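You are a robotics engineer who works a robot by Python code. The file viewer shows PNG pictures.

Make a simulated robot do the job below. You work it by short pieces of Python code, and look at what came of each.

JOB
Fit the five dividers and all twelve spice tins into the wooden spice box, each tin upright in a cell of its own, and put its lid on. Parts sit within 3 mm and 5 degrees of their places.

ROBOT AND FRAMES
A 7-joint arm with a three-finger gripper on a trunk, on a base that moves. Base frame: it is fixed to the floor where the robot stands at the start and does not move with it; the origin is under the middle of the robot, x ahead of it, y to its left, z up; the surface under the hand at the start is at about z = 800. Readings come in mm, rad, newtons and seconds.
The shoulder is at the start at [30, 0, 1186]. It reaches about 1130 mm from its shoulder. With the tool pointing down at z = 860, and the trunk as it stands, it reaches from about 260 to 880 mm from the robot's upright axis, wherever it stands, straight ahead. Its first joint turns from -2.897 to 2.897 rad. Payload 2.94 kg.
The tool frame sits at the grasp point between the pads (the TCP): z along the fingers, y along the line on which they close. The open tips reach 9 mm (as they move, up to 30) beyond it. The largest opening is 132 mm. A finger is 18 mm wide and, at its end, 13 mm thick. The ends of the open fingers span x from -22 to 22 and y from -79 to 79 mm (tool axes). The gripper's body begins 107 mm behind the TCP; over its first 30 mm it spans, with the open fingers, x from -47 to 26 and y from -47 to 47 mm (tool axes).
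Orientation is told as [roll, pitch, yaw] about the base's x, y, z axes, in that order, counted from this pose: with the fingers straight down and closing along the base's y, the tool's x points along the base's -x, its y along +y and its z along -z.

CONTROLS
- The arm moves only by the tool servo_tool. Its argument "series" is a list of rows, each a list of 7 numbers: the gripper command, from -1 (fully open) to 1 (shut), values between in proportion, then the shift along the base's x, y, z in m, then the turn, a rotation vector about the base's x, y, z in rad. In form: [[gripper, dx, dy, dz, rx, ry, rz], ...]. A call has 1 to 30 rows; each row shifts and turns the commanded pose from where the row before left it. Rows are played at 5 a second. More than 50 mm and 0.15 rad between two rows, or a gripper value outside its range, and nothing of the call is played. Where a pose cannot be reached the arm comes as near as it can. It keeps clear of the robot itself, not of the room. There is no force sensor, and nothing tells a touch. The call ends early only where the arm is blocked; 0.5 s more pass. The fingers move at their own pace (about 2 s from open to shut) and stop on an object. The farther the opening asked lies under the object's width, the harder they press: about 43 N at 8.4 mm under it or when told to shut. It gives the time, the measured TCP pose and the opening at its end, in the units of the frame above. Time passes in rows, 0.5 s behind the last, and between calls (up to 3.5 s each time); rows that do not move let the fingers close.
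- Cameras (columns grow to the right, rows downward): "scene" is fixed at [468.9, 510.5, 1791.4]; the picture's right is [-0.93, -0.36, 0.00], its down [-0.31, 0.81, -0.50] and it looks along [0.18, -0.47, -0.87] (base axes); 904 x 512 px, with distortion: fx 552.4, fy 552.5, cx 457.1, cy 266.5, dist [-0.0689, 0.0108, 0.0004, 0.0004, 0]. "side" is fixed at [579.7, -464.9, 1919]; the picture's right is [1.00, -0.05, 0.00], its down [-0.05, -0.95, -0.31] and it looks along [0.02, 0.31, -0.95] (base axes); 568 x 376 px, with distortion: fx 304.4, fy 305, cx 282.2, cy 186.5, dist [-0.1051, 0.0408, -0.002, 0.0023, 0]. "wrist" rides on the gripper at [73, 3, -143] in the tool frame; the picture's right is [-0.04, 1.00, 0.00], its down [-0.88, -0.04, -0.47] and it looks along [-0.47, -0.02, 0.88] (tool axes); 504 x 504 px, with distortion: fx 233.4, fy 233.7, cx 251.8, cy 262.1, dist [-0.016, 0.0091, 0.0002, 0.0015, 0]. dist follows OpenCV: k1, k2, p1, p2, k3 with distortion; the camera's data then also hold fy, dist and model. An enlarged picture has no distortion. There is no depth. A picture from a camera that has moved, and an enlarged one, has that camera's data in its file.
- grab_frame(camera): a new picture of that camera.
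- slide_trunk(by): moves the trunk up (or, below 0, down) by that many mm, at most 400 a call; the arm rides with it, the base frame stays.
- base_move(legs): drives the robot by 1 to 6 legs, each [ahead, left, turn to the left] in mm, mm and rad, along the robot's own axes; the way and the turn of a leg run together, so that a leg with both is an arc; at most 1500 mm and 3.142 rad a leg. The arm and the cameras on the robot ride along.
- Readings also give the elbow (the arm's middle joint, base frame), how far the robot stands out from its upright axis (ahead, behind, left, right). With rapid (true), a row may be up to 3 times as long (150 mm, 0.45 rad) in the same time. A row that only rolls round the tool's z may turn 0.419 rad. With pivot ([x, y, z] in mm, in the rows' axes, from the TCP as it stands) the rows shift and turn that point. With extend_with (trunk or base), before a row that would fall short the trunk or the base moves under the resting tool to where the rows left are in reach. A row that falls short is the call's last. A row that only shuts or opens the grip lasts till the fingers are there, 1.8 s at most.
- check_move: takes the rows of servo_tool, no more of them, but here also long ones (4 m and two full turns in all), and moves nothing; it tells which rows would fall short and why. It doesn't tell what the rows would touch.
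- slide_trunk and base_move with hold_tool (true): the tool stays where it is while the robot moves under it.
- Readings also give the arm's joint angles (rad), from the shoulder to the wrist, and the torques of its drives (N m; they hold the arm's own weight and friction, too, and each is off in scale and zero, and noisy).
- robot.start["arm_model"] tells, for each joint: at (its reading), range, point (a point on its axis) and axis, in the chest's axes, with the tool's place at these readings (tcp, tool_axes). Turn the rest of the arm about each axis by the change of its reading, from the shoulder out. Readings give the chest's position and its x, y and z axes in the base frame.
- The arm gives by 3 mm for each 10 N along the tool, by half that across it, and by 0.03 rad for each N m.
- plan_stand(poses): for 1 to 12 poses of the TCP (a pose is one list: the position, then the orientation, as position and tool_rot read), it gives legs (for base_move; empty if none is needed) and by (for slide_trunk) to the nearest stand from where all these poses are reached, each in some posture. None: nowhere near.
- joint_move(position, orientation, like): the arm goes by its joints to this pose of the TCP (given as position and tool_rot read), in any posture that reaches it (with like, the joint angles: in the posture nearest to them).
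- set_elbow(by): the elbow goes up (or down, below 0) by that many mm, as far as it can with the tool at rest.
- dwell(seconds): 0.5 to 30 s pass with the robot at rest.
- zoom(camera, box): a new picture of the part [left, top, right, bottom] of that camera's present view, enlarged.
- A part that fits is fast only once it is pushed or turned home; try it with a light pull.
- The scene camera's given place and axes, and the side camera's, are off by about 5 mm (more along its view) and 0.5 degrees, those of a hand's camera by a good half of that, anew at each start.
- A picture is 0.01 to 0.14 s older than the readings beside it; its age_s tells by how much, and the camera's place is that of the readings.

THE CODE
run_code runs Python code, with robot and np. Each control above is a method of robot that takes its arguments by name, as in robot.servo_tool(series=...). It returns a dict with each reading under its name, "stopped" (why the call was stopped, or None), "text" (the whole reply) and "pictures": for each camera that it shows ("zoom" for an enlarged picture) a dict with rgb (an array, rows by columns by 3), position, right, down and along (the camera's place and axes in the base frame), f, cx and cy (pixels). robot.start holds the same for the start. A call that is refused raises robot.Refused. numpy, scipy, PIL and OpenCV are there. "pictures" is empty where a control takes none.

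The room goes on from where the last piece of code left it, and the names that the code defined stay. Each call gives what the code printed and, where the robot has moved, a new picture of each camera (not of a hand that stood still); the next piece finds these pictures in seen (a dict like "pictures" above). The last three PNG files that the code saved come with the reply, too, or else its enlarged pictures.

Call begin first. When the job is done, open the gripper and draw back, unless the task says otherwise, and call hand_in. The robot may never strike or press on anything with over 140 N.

Request:
begin()

```text
The code runs in /workdir/runs/start0.
t: 0.0
position: [453.3, -114.7, 1147.2]
tool_rot: [0.0, 0.0, 0.001]
width: 132.0
joint angles: [0.267, -0.113, 0.358, 1.922, 0.0, 0.974, -0.269]
joint torques: [0.39, -17.26, -19.1, -11.74, 0.07, 0.14, -0.07]
elbow: [98.2, -17.1, 1616.7]
trunk travel left (down, up): [-250.0, 290.0]
robot x, y, heading: [1.0, 4.4, -0.002]
stands out: [512.0, 270.0, 275.0, 270.0]
chest position: [3.1, -0.3, 1186.0]
chest axes: [[1.0, 0.0, -0.003], [0.0, 1.0, -0.0003], [0.003, 0.0003, 1.0]]
at 0 s; pictures: scene, wrist, side
```

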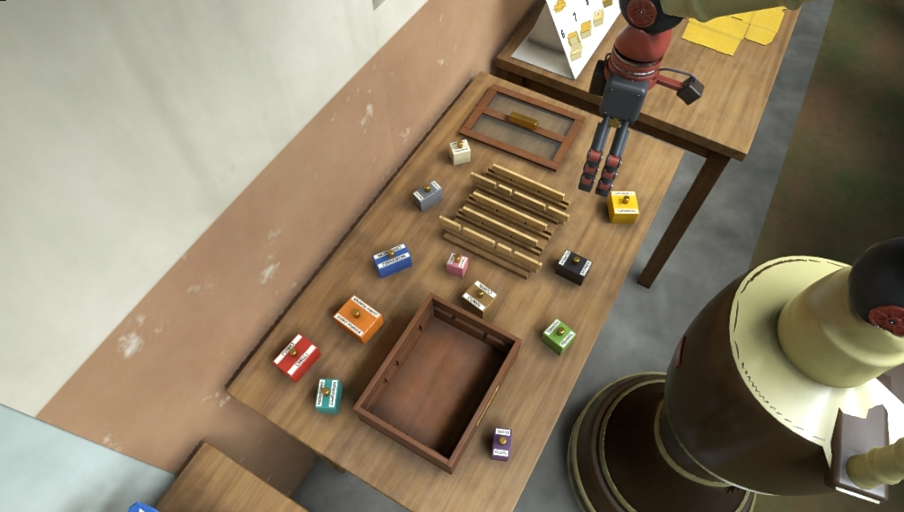

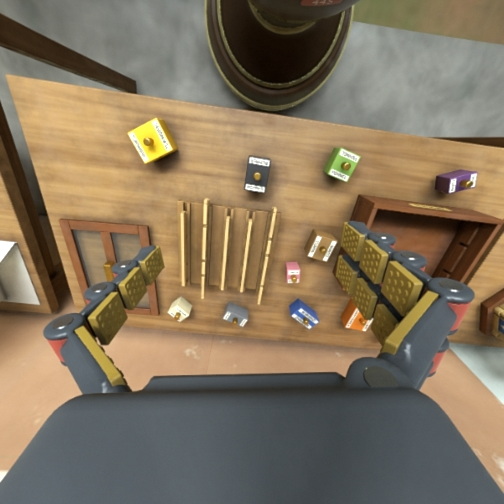

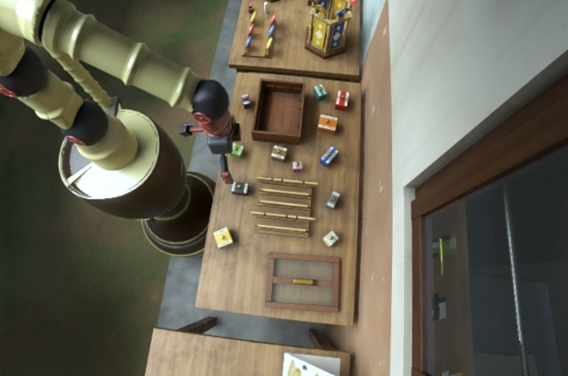

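```python
import json
from PIL import Image
print({k:(v if k!='pictures' else list(v.keys())) for k,v in robot.start.items()})
def save(p,name):
    Image.fromarray(p['rgb'] if isinstance(p,dict) else p).save(name)
r=robot.zoom(camera='scene',box=[500,0,660,100]); save(r['pictures']['zoom'],'a.png')
print({k:v for k,v in r['pictures']['zoom'].items() if k!='rgb'}, r['pictures']['zoom']['rgb'].shape)
r=robot.zoom(camera='scene',box=[420,150,590,290]); save(r['pictures']['zoom'],'b.png')
r=robot.zoom(camera='scene',box=[340,280,540,480]); save(r['pictures']['zoom'],'c.png')
```

```text
{'stopped': None, 'text': 't: 0.0\nposition: [453.3, -114.7, 1147.2]\ntool_rot: [0.0, 0.0, 0.001]\nwidth: 132.0\njoint angles: [0.267, -0.113, 0.358, 1.922, 0.0, 0.974, -0.269]\njoint torques: [0.39, -17.26, -19.1, -11.74, 0.07, 0.14, -0.07]\nelbow: [98.2, -17.1, 1616.7]\ntrunk travel left (down, up): [-250.0, 290.0]\nrobot x, y, heading: [1.0, 4.4, -0.002]\nstands out: [512.0, 270.0, 275.0, 270.0]\nchest position: [3.1, -0.3, 1186.0]\nchest axes: [[1.0, 0.0, -0.003], [0.0, 1.0, -0.0003], [0.003, 0.0003, 1.0]]', 't': 0.0, 'position': [453.3, -114.7, 1147.2], 'tool_rot': [0.0, 0.0, 0.001], 'width': 132.0, 'joint angles': [0.267, -0.113, 0.358, 1.922, 0.0, 0.974, -0.269], 'joint torques': [0.39, -17.26, -19.1, -11.74, 0.07, 0.14, -0.07], 'elbow': [98.2, -17.1, 1616.7], 'trunk travel left (down, up)': [-250.0, 290.0], 'robot x, y, heading': [1.0, 4.4, -0.002], 'stands out': [512.0, 270.0, 275.0, 270.0], 'chest position': [3.1, -0.3, 1186.0], 'chest axes': [[1.0, 0.0, -0.003], [0.0, 1.0, -0.0003], [0.003, 0.0003, 1.0]], 'pictures': ['scene', 'wrist', 'side'], 'arm_model': {'at': [0.26791, -0.11292, 0.35727, 1.92161, 0.00052, 0.97354, -0.26826], 'range': [[-2.86234, 2.86234], [-1.46608, 2.05949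], [-0.45379, 1.65806], [0.03491, 2.56563], [-2.86234, 2.86234], [-2.00713, 2.00713], [-3.00197, 3.00197]], 'point': [[27.0, -0.3, -176.8], [26.5, -0.3, 1.2], [1.5, 6.3, 223.3], [92.0, -18.8, 430.4], [220.1, -53.9, 391.1], [444.7, -115.4, 234.4], [445.0, -115.3, 164.4]], 'axis': [[0.003, 0.0003, -1.0], [0.2647, 0.9643, 0.001], [0.2647, 0.9643, 0.001], [0.2647, 0.9643, 0.001], [0.8001, -0.219, -0.5584], [0.265, 0.9642, 0.0015], [0.0051, 0.0002, -1.0]], 'slides': [False, False, False, False, False, False, False], 'tcp': [446.0, -115.3, -33.6], 'tool_axes': [[-1.0, -0.0001, -0.0051], [-0.0001, 1.0, 0.0002], [0.0051, 0.0002, -1.0]]}}
{'position': array([ 468.9,  510.5, 1791.4]), 'right': array([-0.9348, -0.3551,  0.    ]), 'down': array([-0.3077,  0.8101, -0.499 ]), 'along': array([ 0.1772, -0.4665, -0.8666]), 'f': 2678.5, 'cx': -157.1, 'cy': 1325.8, 'age_s': 0.099} (513, 904, 3)
at 0 s; pictures: a.png, b.png, c.png
```

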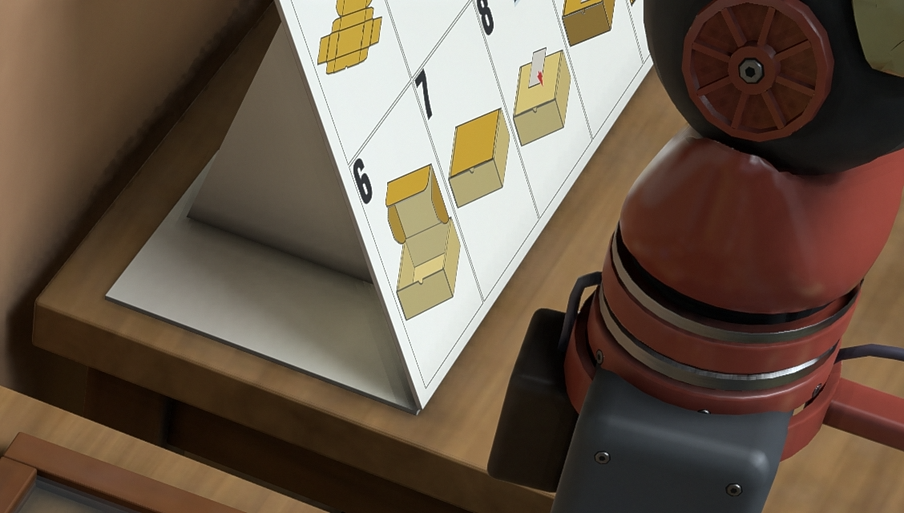

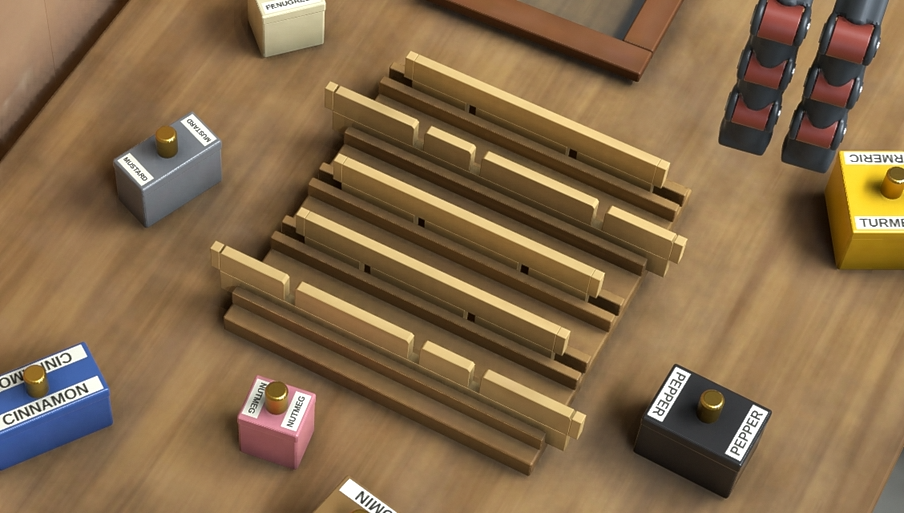

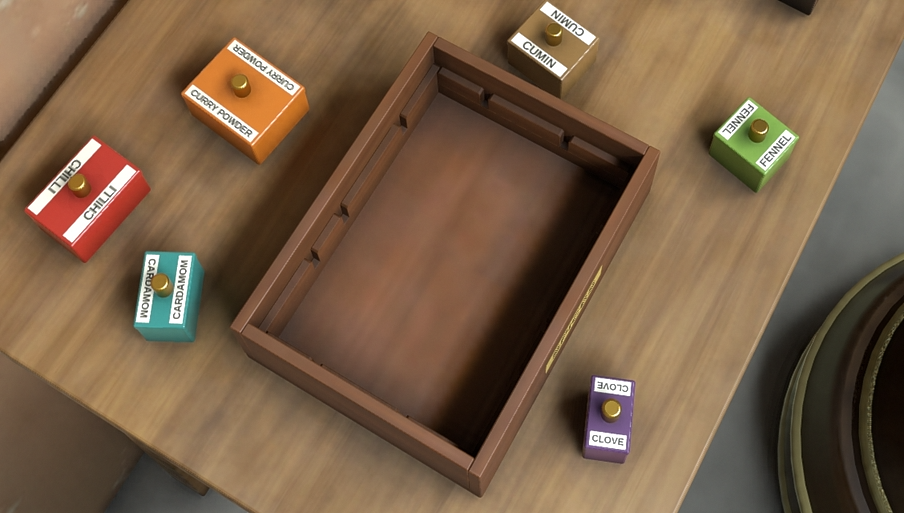

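```python
import time, cv2
print({k:v for k,v in robot.start['pictures']['wrist'].items() if k!='rgb'})
print({k:v for k,v in robot.start['pictures']['scene'].items() if k!='rgb'})
print({k:v for k,v in robot.start['pictures']['side'].items() if k!='rgb'})
r=robot.zoom(camera='side',box=[225,70,365,170]); save(r['pictures']['zoom'],'a.png'); Zs1=r['pictures']['zoom']
print({k:v for k,v in r['pictures']['zoom'].items() if k!='rgb'}, r['pictures']['zoom']['rgb'].shape)
r=robot.zoom(camera='side',box=[205,160,365,320]); save(r['pictures']['zoom'],'b.png'); Zs2=r['pictures']['zoom']
r=robot.zoom(camera='scene',box=[440,70,600,180]); save(r['pictures']['zoom'],'c.png'); Zc3=r['pictures']['zoom']
```

```text
{'position': array([ 379.6, -111.2, 1290.6]), 'right': array([4.340e-02, 9.991e-01, 1.000e-04]), 'down': array([ 0.8788, -0.0382,  0.4755]), 'along': array([ 0.4751, -0.0205, -0.8797]), 'f': 233.4, 'cx': 251.8, 'cy': 262.1, 'fy': 233.7, 'dist': array([-0.016 ,  0.0091,  0.0002,  0.0015,  0.    ]), 'model': 'radial', 'age_s': 0.099}
{'position': array([ 468.9,  510.5, 1791.4]), 'right': array([-0.9348, -0.3551,  0.    ]), 'down': array([-0.3077,  0.8101, -0.499 ]), 'along': array([ 0.1772, -0.4665, -0.8666]), 'f': 552.4, 'cx': 457.1, 'cy': 266.5, 'fy': 552.5, 'dist': array([-0.0689,  0.0108,  0.0004,  0.0004,  0.    ]), 'model': 'radial', 'age_s': 0.099}
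{'position': array([ 579.7, -464.9, 1919. ]), 'right': array([ 0.9985, -0.0547,  0.    ]), 'down': array([-0.052 , -0.9481, -0.3136]), 'along': array([ 0.0172,  0.3131, -0.9496]), 'f': 304.4, 'cx': 282.2, 'cy': 186.5, 'fy': 305.0, 'dist': array([-0.1051,  0.0408, -0.002 ,  0.0023,  0.    ]), 'model': 'radial', 'age_s': 0.093}
{'position': array([ 579.7, -464.9, 1919. ]), 'right': array([ 0.9985, -0.0547,  0.    ]), 'down': array([-0.052 , -0.9481, -0.3136]), 'along': array([ 0.0172,  0.3131, -0.9496]), 'f': 1123.6, 'cx': 236.1, 'cy': 437.1, 'age_s': 0.093} (377, 568, 3)
at 0 s; pictures: a.png, b.png, c.png
```

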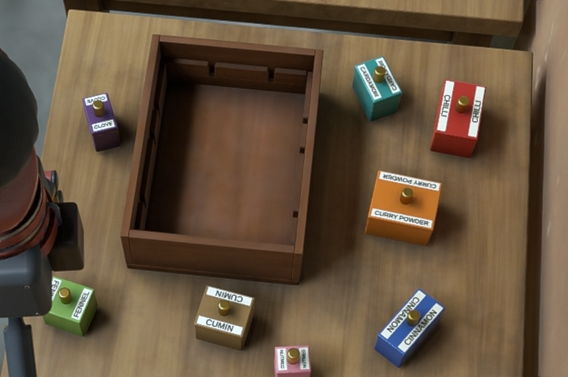

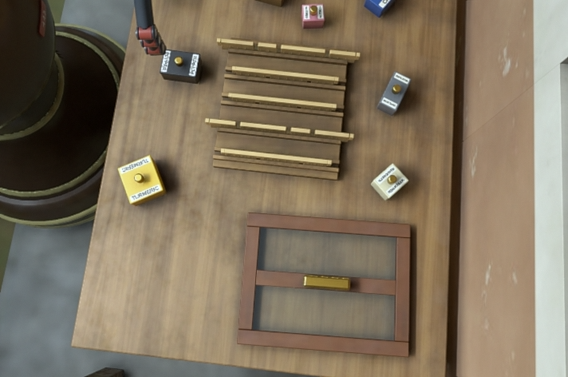

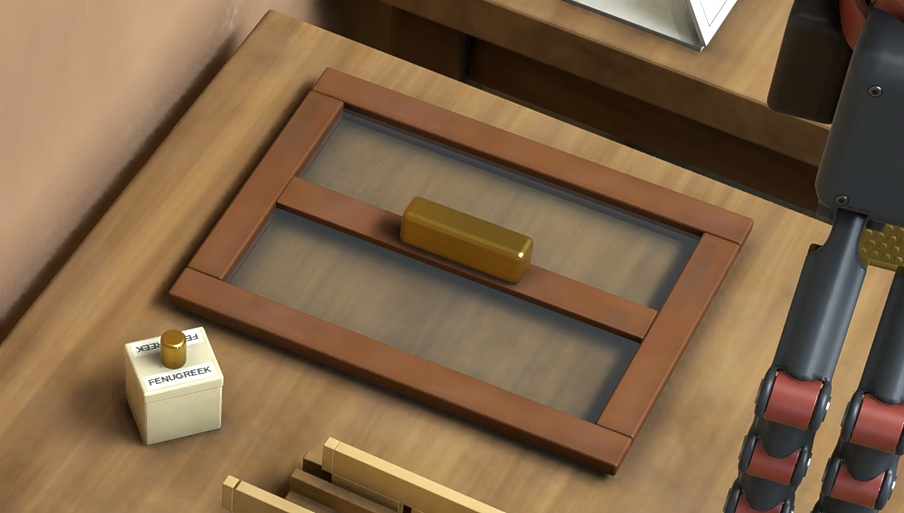

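```python
from scipy.spatial.transform import Rotation as Rot
from scipy.optimize import least_squares
np.set_printoptions(precision=2,suppress=True,linewidth=160)
R0=np.diag([-1.,1,-1])
def Rrpy(rpy): return Rot.from_euler('xyz',rpy).as_matrix()@R0
def rpyR(R): return Rot.from_matrix(R@R0.T).as_euler('xyz')
def camR(p):
    M=np.array([p['right'],p['down'],p['along']],float)
    U,_,Vt=np.linalg.svd(M); return U@Vt
def Kd(p):
    K=np.array([[p['f'],0,p['cx']],[0,p.get('fy',p['f']),p['cy']],[0,0,1.]])
    return K,np.array(p.get('dist',np.zeros(5)),float)
def proj(p,X):
    X=np.atleast_2d(np.array(X,float)); K,d=Kd(p)
    Xc=(X-np.array(p['position']))@camR(p).T
    x=Xc[:,0]/Xc[:,2]; y=Xc[:,1]/Xc[:,2]; r2=x*x+y*y
    s=1+d[0]*r2+d[1]*r2*r2+d[4]*r2**3
    xd=x*s+2*d[2]*x*y+d[3]*(r2+2*x*x); yd=y*s+d[2]*(r2+2*y*y)+2*d[3]*x*y
    return np.c_[K[0,0]*xd+K[0,2],K[1,1]*yd+K[1,2]]
def ray(p,uv):
    K,d=Kd(p); uv=np.array(uv,float).reshape(-1,1,2)
    n=cv2.undistortPoints(uv,K,d).reshape(-1,2)
    v=np.c_[n,np.ones(len(n))]@camR(p)
    return v/np.linalg.norm(v,axis=1,keepdims=True)
def onz(p,uv,z):
    v=ray(p,uv); o=np.array(p['position'])
    return o+v*((z-o[2])/v[:,2])[:,None]
def tri(obs):
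    A=np.zeros((3,3));b=np.zeros(3)
    for p,uv in obs:
        v=ray(p,uv)[0];M=np.eye(3)-np.outer(v,v);A+=M;b+=M@np.array(p['position'])
    X=np.linalg.solve(A,b)
    return X,[float(np.linalg.norm(np.cross(X-np.array(p['position']),ray(p,uv)[0]))) for p,uv in obs]
S0=robot.start['pictures']
sc=S0['scene'];sd=S0['side']
pts={'box_c1':((433,294),(263,79)),'box_c2':((521,341),(251,139))}
names={'turmeric':((626,200),(224,237)),'pepper':((576,259),(241,186)),'fennel':((561,330),(238,149)),'clove':((503,440),(246,100)),'cumin':((481,294),(280,151)),'nutmeg':((458,260),(298,164)),'cinnamon':((392,253),(330,154)),'curry':((356,314),(328,121)),'chilli':((293,351),(342,98)),'cardamom':((326,392),(320,90)),'mustard':((427,187),(334,198)),'fenugreek':((461,143),(332,237))}
for k,(a,b) in names.items(): print(k,*tri([(sc,a),(sd,b)]))
for a,b in [((433,294),(302,138)),((521,341),(251,134)),((451,467),(260,80)),((355,406),(305,83))]:
    print(tri([(sc,a),(sd,b)]))
```

```text
turmeric [ 381.63 -286.63  838.37] [0.5365098090135367, 0.536509809013507]
pepper [ 446.08 -100.12  844.15] [0.3295091240049089, 0.32950912400498755]
fennel [433.86  55.75 836.31] [0.7549108814716115, 0.7549108814715243]
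clove [469.29 284.68 828.38] [1.2407945014971473, 1.2407945014970616]
cumin [598.79  37.65 836.75] [0.15198986953888713, 0.1519898695387904]
nutmeg [666.59 -19.48 834.46] [1.6348164181337064, 1.634816418133724]
cinnamon [794.93  14.6  838.13] [3.0146158979577513, 3.014615897957748]
curry [803.65 162.06 835.72] [3.6785017034050416, 3.678501703404883]
chilli [877.57 271.29 834.3 ] [6.469983068696059, 6.46998306869619]
cardamom [787.9  317.68 829.88] [4.673120124732937, 4.673120124732981]
mustard [ 791.23 -163.81  841.06] [3.537795201126369, 3.5377952011265323]
fenugreek [ 767.63 -307.49  842.79] [2.4330644967069963, 2.433064496707]
(array([684.27,  79.29, 855.09]), [2.4465857517568845, 2.446585751756916])
(array([492.37, 109.95, 853.08]), [3.9818455096008414, 3.981845509600857])
(array([533.36, 362.16, 855.45]), [2.472080764677345, 2.472080764677322])
(array([720.42, 328.96, 865.69]), [2.7826841976988925, 2.782684197698803])
at 0 s; pictures: none, as the robot has not moved
```

```python
ST={'pos':np.array(robot.start['position'],float),'R':Rrpy(robot.start['tool_rot']),'g':-1.0,'r':robot.start}
def upd(r):
    ST['r']=r; ST['pos']=np.array(r['position'],float); ST['R']=Rrpy(r['tool_rot'])
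    return r
def rep(r=None):
    r=r or ST['r']
    print('t',r['t'],'pos',r['position'],'rot',r['tool_rot'],'w',r['width'],'stop',r['stopped'],'q',r['joint angles'],'tau',r['joint torques'])
def mkrows(p0,R0_,p1,R1,g,step=40,rstep=0.13,n=None):
    d=np.array(p1,float)-p0; rv=Rot.from_matrix(R1@R0_.T).as_rotvec()
    if n is None: n=max(1,int(np.ceil(np.linalg.norm(d)/step)),int(np.ceil(np.linalg.norm(rv)/rstep)))
    return [[float(g),*(d/n/1000).tolist(),*(rv/n).tolist()] for _ in range(n)]
def play(rows,**kw):
    r=None
    for i in range(0,len(rows),30):
        r=upd(robot.servo_tool(series=rows[i:i+30],**kw))
        if r['stopped']: print('STOPPED',r['stopped']); print(r['text']); break
    return r
rows=mkrows(ST['pos'],ST['R'],[540,200,1080],R0,-1)
print(robot.check_move(series=rows)['text'])
r=play(rows); print(r['text'])
r=play([[-1,0,0,0,0,0,0]]); rep()
r=play([[-1,0,0,0,0,0,0]]); rep()
```

```text
every row is in reach
t: 3.0
position: [535.1, 200.0, 1082.4]
tool_rot: [-0.002, 0.002, 0.001]
width: 132.0
joint angles: [-0.375, 0.161, 0.387, 1.686, 0.0, 0.904, 0.375]
joint torques: [0.4, -25.17, -22.25, -10.77, 0.14, 0.22, -0.13]
elbow: [204.4, 69.3, 1575.4]
joints allow a turn about the tool's z of: [2.618, -3.316]
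trunk travel left (down, up): [-250.0, 290.0]
robot x, y, heading: [1.0, 4.4, -0.002]
stands out: [598.0, 270.0, 289.0, 270.0]
chest position: [5.3, 2.3, 1185.8]
chest axes: [[1.0, 0.0, -0.004], [0.0, 1.0, -0.0023], [0.004, 0.0023, 1.0]]
t 3.9 pos [534.7, 199.8, 1082.7] rot [-0.002, 0.002, 0.001] w 132.0 stop None q [-0.375, 0.157, 0.389, 1.689, 0.0, 0.904, 0.375] tau [1.1, -25.79, -21.81, -11.43, 0.12, -0.03, -0.1]
t 4.2 pos [534.7, 199.8, 1082.6] rot [-0.002, 0.002, 0.001] w 132.0 stop None q [-0.375, 0.157, 0.389, 1.689, 0.0, 0.904, 0.375] tau [0.79, -24.86, -22.36, -11.81, 0.01, 0.05, -0.13]
at 4 s; pictures: scene, wrist, side
```

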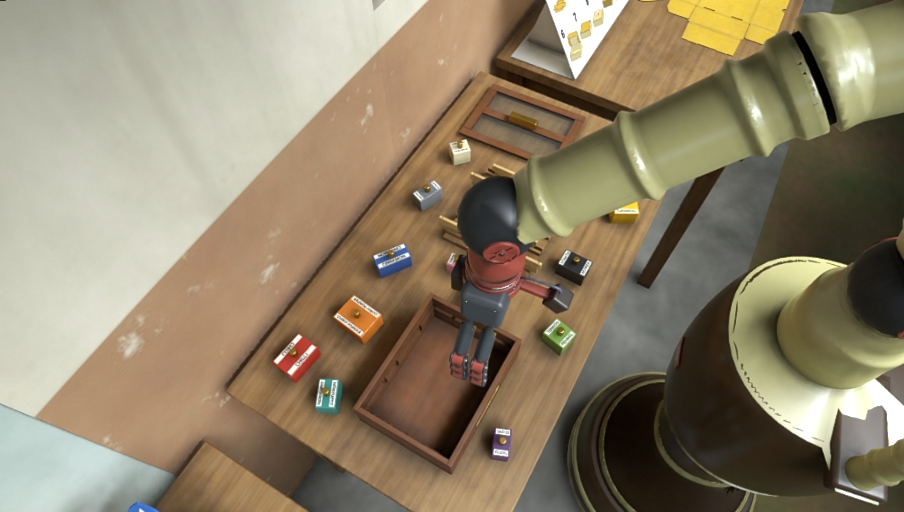

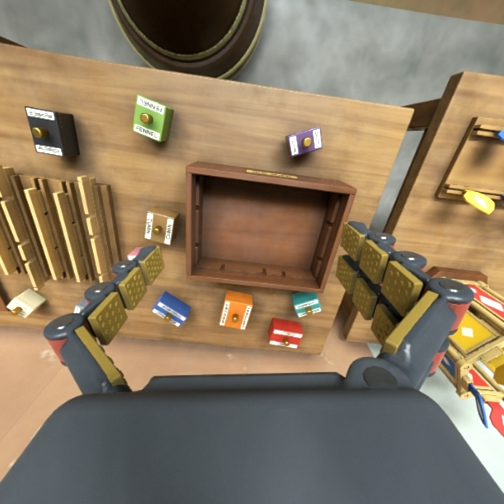

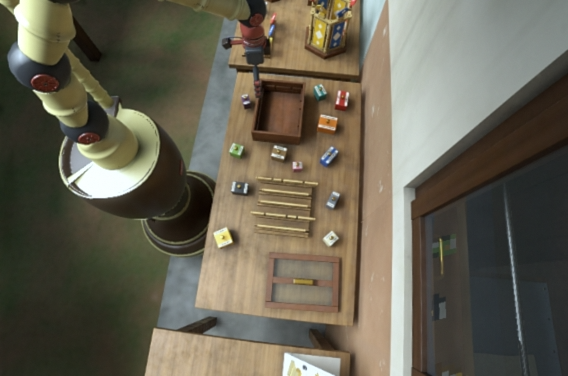

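```python
def move(p=None,R=None,g=None,step=40,rstep=0.13,n=None,**kw):
    p=ST['pos'] if p is None else np.array(p,float); R=ST['R'] if R is None else R
    if g is not None: ST['g']=g
    return play(mkrows(ST['pos'],ST['R'],p,R,ST['g'],step,rstep,n),**kw)
for i in range(3):
    move([540,200,1080],R0); rep()
for tgt in ([545,200,1080],[540,200,1080],[540,205,1080],[540,200,1080],[540,200,1075],[540,200,1080]):
    move(tgt,R0); print(tgt,end=' '); rep()
r=robot.zoom(camera='wrist',box=[170,130,370,330]); save(r['pictures']['zoom'],'a.png'); W1=r['pictures']['zoom']
print({k:v for k,v in W1.items() if k!='rgb'},W1['rgb'].shape)
```

```text
t 4.9 pos [541.9, 199.7, 1080.3] rot [-0.003, 0.003, 0.001] w 132.0 stop None q [-0.37, 0.171, 0.387, 1.676, 0.0, 0.906, 0.37] tau [-0.25, -26.47, -21.88, -11.68, -0.02, -0.02, -0.1]
t 5.5 pos [538.2, 200.3, 1081.0] rot [-0.002, -0.005, -0.002] w 132.0 stop None q [-0.374, 0.164, 0.391, 1.682, -0.002, 0.895, 0.374] tau [0.87, -25.48, -22.5, -11.44, 0.09, -0.1, -0.14]
t 6.1 pos [543.4, 200.4, 1079.9] rot [0.01, -0.003, 0.001] w 132.0 stop None q [-0.368, 0.173, 0.389, 1.676, 0.01, 0.895, 0.361] tau [0.89, -26.58, -22.0, -11.18, -0.01, -0.04, -0.18]
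[545, 200, 1080] t 6.9 pos [544.8, 199.9, 1078.4] rot [-0.006, 0.003, -0.001] w 132.0 stop None q [-0.37, 0.183, 0.387, 1.667, -0.003, 0.906, 0.372] tau [0.47, -26.15, -22.44, -10.97, 0.02, -0.03, -0.14]
[540, 200, 1080] t 7.6 pos [540.3, 201.2, 1079.8] rot [0.008, 0.0, -0.002] w 132.0 stop None q [-0.372, 0.168, 0.391, 1.679, 0.009, 0.897, 0.365] tau [-0.01, -25.26, -22.8, -11.37, -0.04, 0.18, -0.09]
[540, 205, 1080] t 8.2 pos [538.6, 204.7, 1080.5] rot [-0.003, -0.001, 0.0] w 132.0 stop None q [-0.384, 0.171, 0.389, 1.676, -0.005, 0.901, 0.386] tau [1.75, -24.99, -22.19, -11.65, 0.09, 0.19, -0.17]
[540, 200, 1080] t 8.8 pos [539.8, 199.2, 1079.5] rot [-0.003, -0.001, 0.0] w 132.0 stop None q [-0.374, 0.169, 0.391, 1.677, -0.003, 0.899, 0.375] tau [0.2, -25.37, -22.09, -11.4, -0.03, 0.02, -0.13]
[540, 200, 1075] t 9.3 pos [541.9, 200.0, 1074.6] rot [-0.003, 0.001, 0.0] w 132.0 stop None q [-0.374, 0.176, 0.394, 1.677, -0.003, 0.89, 0.375] tau [0.85, -25.89, -22.24, -10.53, 0.11, -0.07, -0.12]
[540, 200, 1080] t 9.9 pos [536.6, 200.4, 1080.1] rot [0.004, 0.002, -0.001] w 132.0 stop None q [-0.372, 0.166, 0.391, 1.681, 0.007, 0.899, 0.367] tau [0.62, -24.97, -22.28, -11.53, 0.1, 0.17, -0.15]
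{'position': array([ 466.9,  203.2, 1224.3]), 'right': array([0.04, 1.  , 0.01]), 'down': array([ 0.88, -0.04,  0.47]), 'along': array([ 0.47, -0.02, -0.88]), 'f': 585.0, 'cx': 206.7, 'cy': 333.1, 'age_s': 0.095} (504, 504, 3)
at 10 s; pictures: scene, wrist, side, a.png
```

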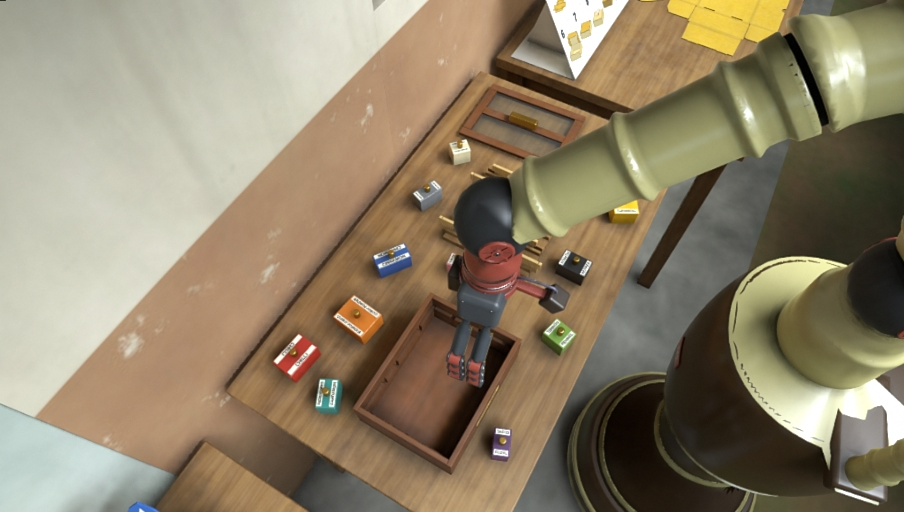

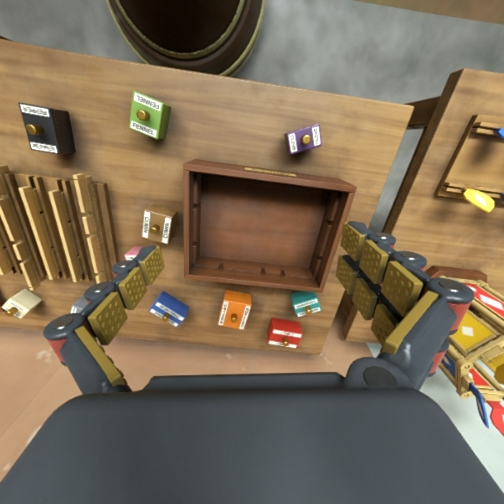

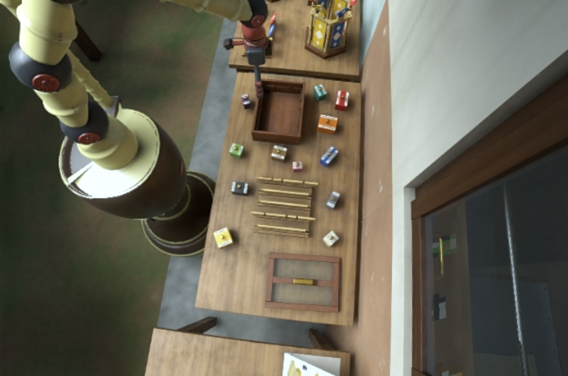

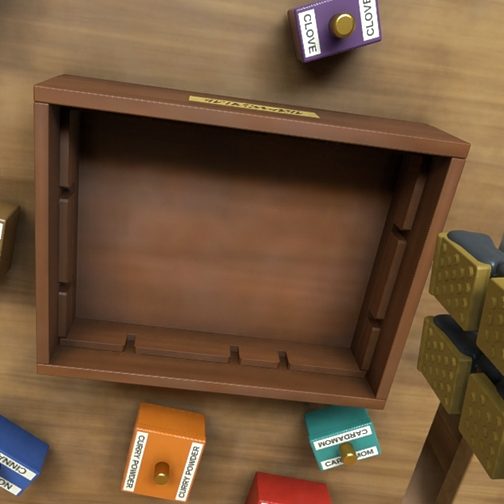

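```python
def dw(s=1.0): return upd(robot.dwell(seconds=s))
for i in range(3): dw(0.5); rep()
for d in ([5,0,0],[0,0,0],[-5,0,0],[0,0,0],[40,0,0],[-40,0,0],[0,0,-40],[0,0,40]):
    r=play([[-1,*(np.array(d)/1000).tolist(),0,0,0]]); print(d,r['t'],r['position'],r['tool_rot'],end=' | ')
    r=dw(0.5); print(r['position'],r['tool_rot'],end=' | ')
    r=dw(1.0); print(r['position'],r['tool_rot'])
```

```text
t 10.4 pos [537.0, 200.4, 1079.8] rot [0.004, 0.004, -0.001] w 132.0 stop None q [-0.372, 0.166, 0.391, 1.681, 0.007, 0.901, 0.367] tau [0.55, -25.91, -22.11, -10.04, 0.02, 0.1, -0.09]
t 10.9 pos [537.0, 200.4, 1079.8] rot [0.004, 0.004, -0.001] w 132.0 stop None q [-0.372, 0.166, 0.391, 1.681, 0.007, 0.901, 0.367] tau [0.08, -25.23, -22.55, -11.18, 0.05, 0.07, -0.18]
t 11.4 pos [536.9, 200.4, 1079.8] rot [0.004, 0.004, -0.001] w 132.0 stop None q [-0.372, 0.166, 0.391, 1.681, 0.007, 0.901, 0.367] tau [0.48, -25.55, -22.23, -11.27, 0.01, 0.02, -0.22]
[5, 0, 0] 12.0 [543.5, 200.6, 1079.8] [0.004, 0.006, 0.001] | [543.8, 200.1, 1079.4] [0.004, 0.004, 0.001] | [544.2, 199.9, 1079.0] [0.004, 0.004, 0.001]
[0, 0, 0] 13.7 [544.1, 199.9, 1079.0] [0.004, 0.004, 0.001] | [544.1, 199.9, 1079.0] [0.004, 0.004, 0.001] | [544.1, 199.9, 1079.0] [0.004, 0.004, 0.001]
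[-5, 0, 0] 15.9 [540.2, 201.4, 1078.6] [0.004, 0.004, 0.001] | [540.3, 201.3, 1078.7] [0.004, 0.004, 0.001] | [540.4, 201.3, 1078.7] [0.004, 0.004, 0.001]
[0, 0, 0] 17.7 [540.4, 201.3, 1078.7] [0.004, 0.004, 0.001] | [540.4, 201.3, 1078.7] [0.004, 0.004, 0.001] | [540.4, 201.3, 1078.7] [0.004, 0.004, 0.001]
[40, 0, 0] 20.5 [580.2, 200.3, 1077.8] [0.004, 0.004, 0.001] | [579.9, 200.1, 1077.6] [0.004, 0.004, 0.001] | [579.8, 200.0, 1077.7] [0.004, 0.004, 0.001]
[-40, 0, 0] 23.2 [536.9, 198.0, 1076.8] [0.004, 0.004, 0.001] | [536.6, 197.2, 1077.3] [0.004, 0.004, 0.001] | [536.8, 197.3, 1077.3] [0.004, 0.004, 0.001]
[0, 0, -40] 25.4 [539.5, 199.4, 1038.2] [0.002, 0.006, 0.001] | [538.4, 199.5, 1038.5] [0.004, 0.004, 0.001] | [537.9, 199.3, 1038.9] [0.004, 0.004, 0.001]
[0, 0, 40] 27.9 [536.3, 199.2, 1081.4] [0.004, 0.004, 0.001] | [537.8, 199.8, 1080.0] [0.004, 0.004, 0.001] | [537.8, 199.8, 1080.0] [0.004, 0.004, 0.001]
at 29 s; pictures: scene, wrist, side
```

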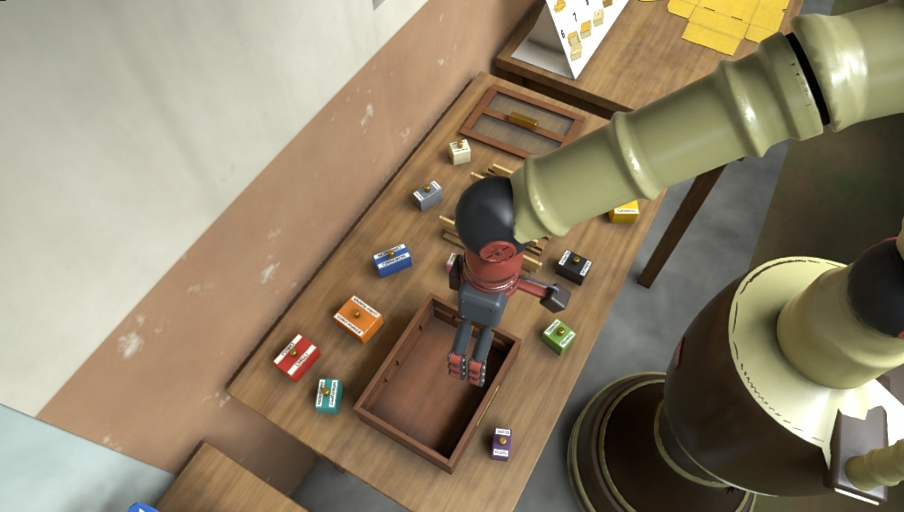

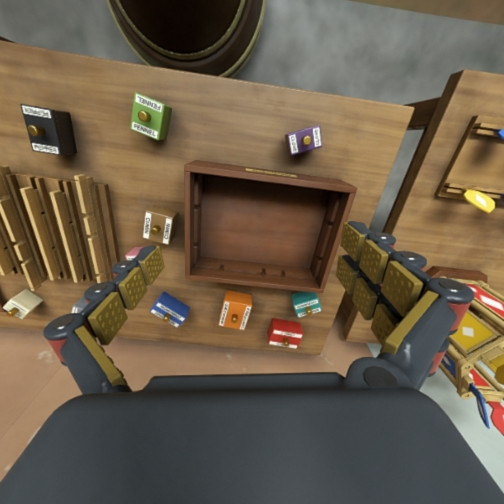

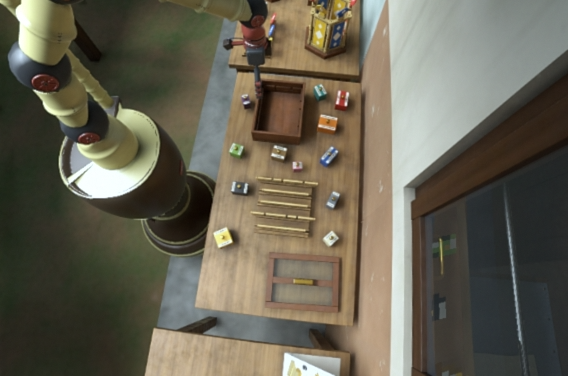

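```python
def mosaic(cam='wrist',box=(0,0,504,380),F=700.,tile=168,ov=6):
    base=S0[cam]; H,W=base['rgb'].shape[:2]
    s=F/base['f']
    tw=tile; th=int(round(tile*H/W))
    l,t,rr,b=box
    Wd=int((rr-l)*s);Hd=int((b-t)*s)
    cx=(base['cx']-l)*s; cy=(base['cy']-t)*s
    acc=np.zeros((Hd,Wd,3),np.float32);wt=np.zeros((Hd,Wd),np.float32)
    nx=max(1,int(np.ceil((rr-l-ov)/(tw-ov)-1e-6)));ny=max(1,int(np.ceil((b-t-ov)/(th-ov)-1e-6)))
    xs=np.linspace(l,rr-tw,nx) if nx>1 else [max(0,min(W-tw,(l+rr-tw)/2))]
    ys=np.linspace(t,b-th,ny) if ny>1 else [max(0,min(H-th,(t+b-th)/2))]
    P=[]
    for y in ys:
        for x in xs:
            r=robot.zoom(camera=cam,box=[int(x),int(y),int(x)+tw,int(y)+th]); z=r['pictures']['zoom']; P.append(z)
            k=F/z['f']
            M=np.array([[k,0,cx-k*z['cx']],[0,k,cy-k*z['cy']]])
            h,w=z['rgb'].shape[:2]
            wy=np.minimum(np.arange(h),h-1-np.arange(h))[:,None];wx=np.minimum(np.arange(w),w-1-np.arange(w))[None,:]
            w0=np.clip(np.minimum(wy,wx)/12.,0,1).astype(np.float32)
            ww=cv2.warpAffine(w0,M,(Wd,Hd))
            acc+=cv2.warpAffine(z['rgb'].astype(np.float32),M,(Wd,Hd),flags=cv2.INTER_CUBIC,borderMode=cv2.BORDER_REPLICATE)*ww[...,None];wt+=ww
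    img=np.clip(acc/np.maximum(wt,1e-6)[...,None],0,255).astype(np.uint8)
    z=P[-1]
    out={'rgb':img,'position':np.array(z['position']),'right':z['right'],'down':z['down'],'along':z['along'],'f':F,'cx':cx,'cy':cy,'valid':wt>1e-3,'tiles':[(q['position'],q['f'],q['cx'],q['cy']) for q in P],'reading':{k:v for k,v in r.items() if k not in('pictures','text')}}
    return out
t0=time.time(); m=mosaic(tile=172); print(time.time()-t0, m['rgb'].shape); 
for t in m['tiles']: print(t)
print(m['reading'])
save(m,'a.png')
r=dw(0.5); rep()
import os; print(os.cpu_count())
```

```text
8.735622644424438 (1139, 1511, 3)
(array([ 464.1,  202.7, 1224. ]), 675.5, 736.4, 764.0)
(array([ 464.1,  202.7, 1224. ]), 679.1, 252.4, 766.4)
(array([ 464.1,  202.7, 1224. ]), 681.1, -233.0, 767.1)
(array([ 464.1,  202.7, 1224. ]), 673.9, 735.1, 462.0)
(array([ 464.1,  202.7, 1224. ]), 679.4, 252.3, 463.2)
(array([ 464.1,  202.7, 1224. ]), 681.1, -233.6, 463.2)
(array([ 464.1,  202.7, 1224. ]), 674.3, 735.2, 159.2)
(array([ 464.1,  202.7, 1224. ]), 680.8, 252.1, 158.3)
(array([ 464.1,  202.7, 1224. ]), 681.8, -234.1, 158.5)
{'stopped': None, '2.92 times; it has an f, cx and cy of its own': ''}
t 29.9 pos [537.7, 199.8, 1080.0] rot [0.004, 0.004, 0.001] w 132.0 stop None q [-0.37, 0.161, 0.398, 1.681, 0.007, 0.901, 0.367] tau [0.39, -25.16, -22.47, -11.31, 0.02, 0.02, -0.12]
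2
at 30 s; pictures: scene, wrist, side, a.png
```

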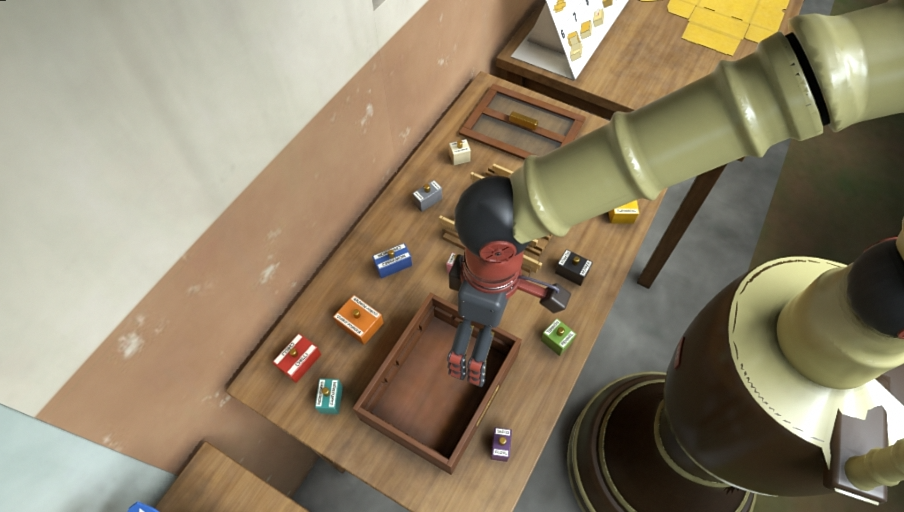

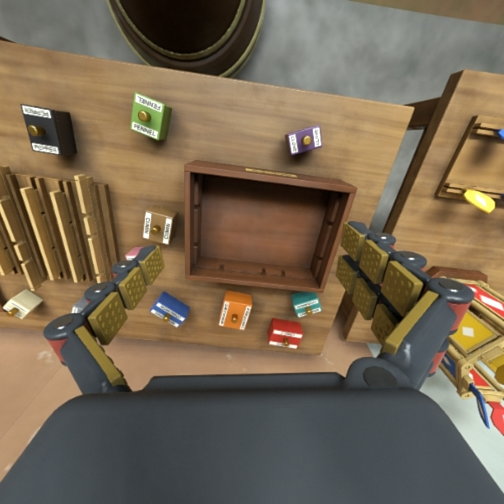

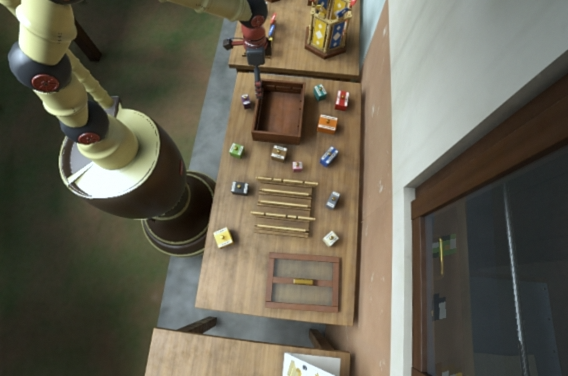

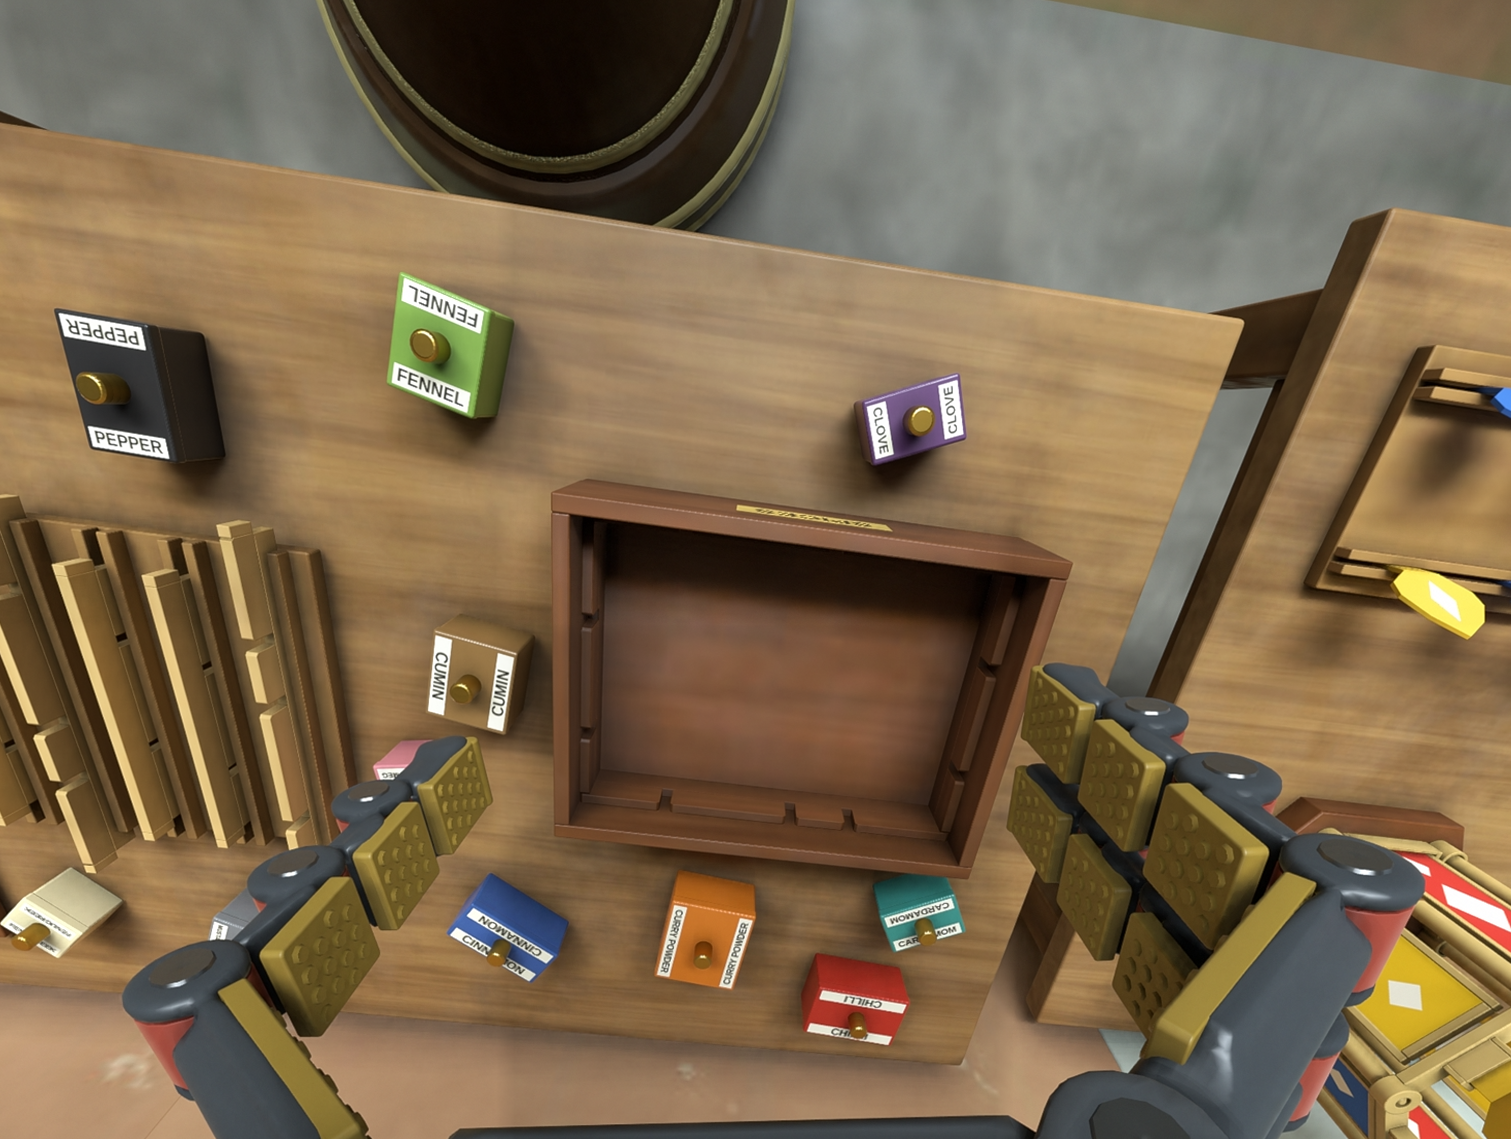

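```python
CMD={'p':np.array([539.0,199.7,1079.0]),'R':Rrpy([0.004,0.004,0.001])}
LOG=[]
def go(p=None,R=None,g=None,step=40,rstep=0.13,n=None,settle=0.5,chk=True,**kw):
    p=CMD['p'].copy() if p is None else np.array(p,float)
    if R is None: R=CMD['R']
    elif np.ndim(R)==0: R=Rrpy([0,0,R])
    elif np.ndim(R)==1: R=Rrpy(R)
    if g is not None: ST['g']=g
    rows=mkrows(CMD['p'],CMD['R'],p,R,ST['g'],step,rstep,n)
    if chk:
        t=robot.check_move(series=mkrows(CMD['p'],CMD['R'],p,R,ST['g'],n=min(len(rows),30)))['text']
        if 'every row is in reach' not in t: raise RuntimeError('check: '+t)
    r=play(rows,**kw)
    if r['stopped']:
        CMD['p']=ST['pos'].copy();CMD['R']=ST['R'].copy()
        raise RuntimeError('stopped')
    CMD['p']=p;CMD['R']=R
    if settle: r=dw(settle)
    LOG.append((p.copy(),R.copy(),ST['pos'].copy(),ST['R'].copy()))
    return r
def err(): 
    return np.r_[ST['pos']-CMD['p'],Rot.from_matrix(ST['R']@CMD['R'].T).as_rotvec()*1000]
V=[]
def view(**kw):
    m=mosaic(tile=172,**kw); m['cmd']=(CMD['p'].copy(),CMD['R'].copy()); m['read']=(ST['pos'].copy(),ST['R'].copy()); m['w']=ST['r']['width']; m['q']=ST['r']['joint angles']; m['chest']=(ST['r']['chest position'],ST['r']['chest axes'])
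    return m
V.append(view())
for p,R in [((560,200,1000),0),((650,220,990),0),((620,180,1000),1.2),((620,240,1000),-1.3),((760,220,1000),0),((770,0,1000),0)]:
    go(p,R); print(p,R,err(),ST['r']['chest position'],ST['r']['joint angles']); V.append(view())
save(V[2],'a.png')
```

```text
(560, 200, 1000) 0 [-1.  -2.7  2.5 -4.  -1.  -0. ] [6.0, 2.7, 1185.7] [-0.358, 0.272, 0.456, 1.641, -0.005, 0.768, 0.361]
(650, 220, 990) 0 [ 1.  -2.3  1.6 -4.  -1.  -0. ] [6.4, 3.0, 1185.2] [-0.339, 0.494, 0.382, 1.382, -0.005, 0.876, 0.34]
(620, 180, 1000) 1.2 [-0.6   0.3   2.4   4.25  2.64 -0.99] [5.2, 2.6, 1185.8] [-0.293, 0.384, 0.421, 1.496, 0.005, 0.838, -0.909]
(620, 240, 1000) -1.3 [ 0.5  -0.5   0.7  -7.81  1.99 -1.01] [5.3, 3.2, 1185.8] [-0.387, 0.435, 0.41, 1.424, -0.007, 0.873, 1.691]
(760, 220, 1000) 0 [-0.4  2.3  1.   0.  -5.   0. ] [7.5, 2.9, 1184.9] [-0.295, 0.764, 0.258, 1.026, -0.002, 1.082, 0.295]
(770, 0, 1000) 0 [ 1.8 -2.1  0.3 -1.  -6.  -1. ] [7.5, 0.7, 1184.9] [0.003, 0.698, 0.295, 1.098, 0.0, 1.038, -0.002]
at 46 s; pictures: scene, wrist, side, a.png
```

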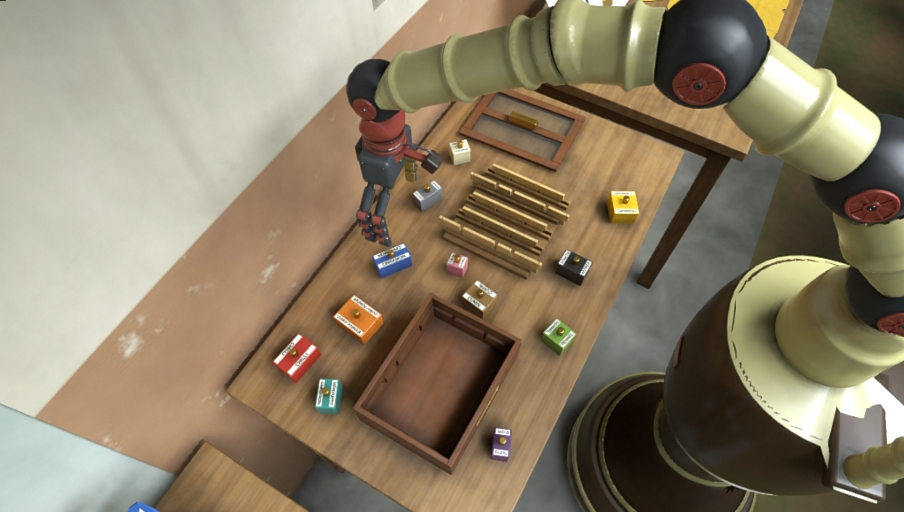

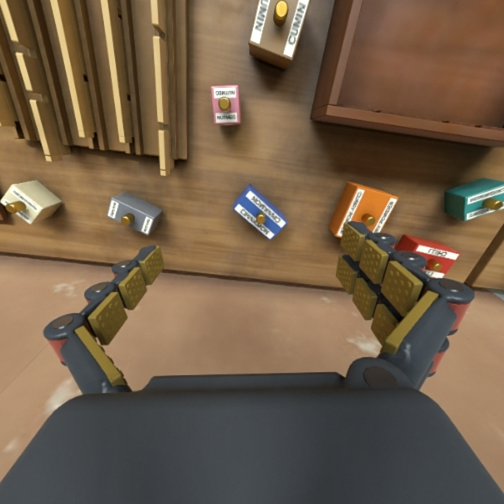

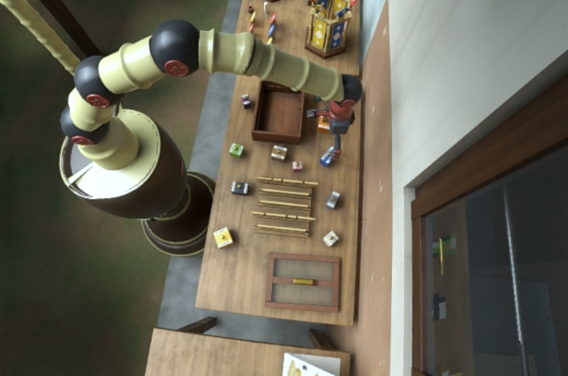

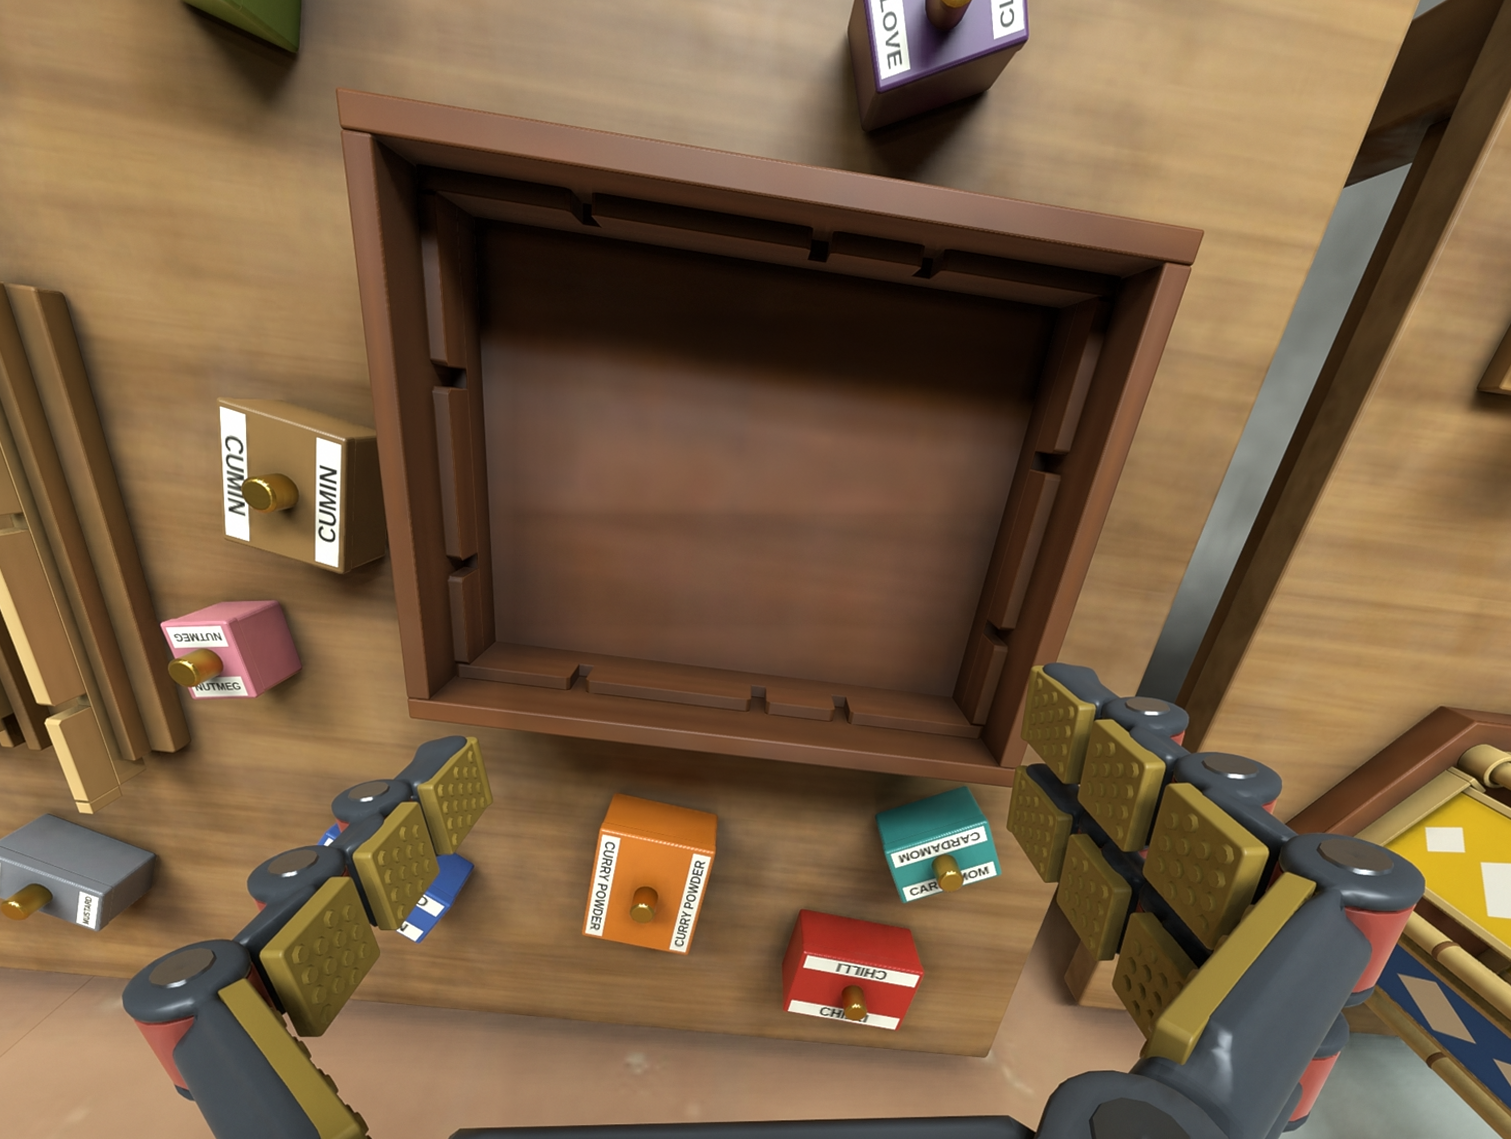

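```python
for p,R in [((620,0,1000),1.55),((500,40,1000),0),((580,0,1030),(0.3,0,0)),((560,0,1030),(0,0.4,0)),((600,-60,1030),(-0.3,-0.2,0)),((650,-150,990),0),((630,-130,980),-1.6),((630,-170,980),1.5)]:
    go(p,R); print(p,R,err(),ST['r']['chest position'],ST['r']['joint angles']); V.append(view())
save(V[-2],'a.png'); save(V[-1],'b.png')
```

```text
(620, 0, 1000) 1.55 [-0.4  -0.1   0.9  -0.06 -3.    1.  ] [5.9, 1.7, 1185.7] [0.003, 0.312, 0.475, 1.55, 0.0, 0.799, -1.553]
(500, 40, 1000) 0 [ 0.9 -0.4  1.1 -3.  -0.   1. ] [4.3, 1.0, 1190.9] [-0.082, 0.066, 0.562, 1.845, -0.002, 0.663, 0.084]
(580, 0, 1030) (0.3, 0, 0) [ 0.2  0.7 -0.1  0.  -2.   4. ] [6.4, 0.2, 1190.9] [0.145, 0.216, 0.504, 1.63, 0.394, 0.869, -0.417]
(560, 0, 1030) (0, 0.4, 0) [ 0.9   0.   -0.9  -0.92 -1.    4.39] [5.9, 1.9, 1191.1] [0.0, 0.431, 0.396, 1.445, -0.002, 1.26, -0.002]
(600, -60, 1030) (-0.3, -0.2, 0) [ 1.8   1.1   1.4  -1.96 -4.    1.6 ] [4.8, 1.3, 1190.1] [-0.035, 0.122, 0.574, 1.693, -0.543, 0.625, 0.49]
(650, -150, 990) 0 [ 3.9 -2.4  1.4  2.  -1.   2. ] [6.0, -0.4, 1190.4] [0.244, 0.454, 0.415, 1.419, 0.007, 0.845, -0.25]
(630, -130, 980) -1.6 [ 1.   -0.7   1.6  -6.85  5.21 -2.02] [5.8, -0.2, 1190.4] [0.215, 0.405, 0.456, 1.484, -0.007, 0.796, 1.391]
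(630, -170, 980) 1.5 [ 1.4  -2.9   1.5   4.5   6.69 -2.99] [5.7, -0.5, 1190.4] [0.283, 0.429, 0.452, 1.442, 0.007, 0.82, -1.784]
at 72 s; pictures: scene, wrist, side, a.png, b.png
```

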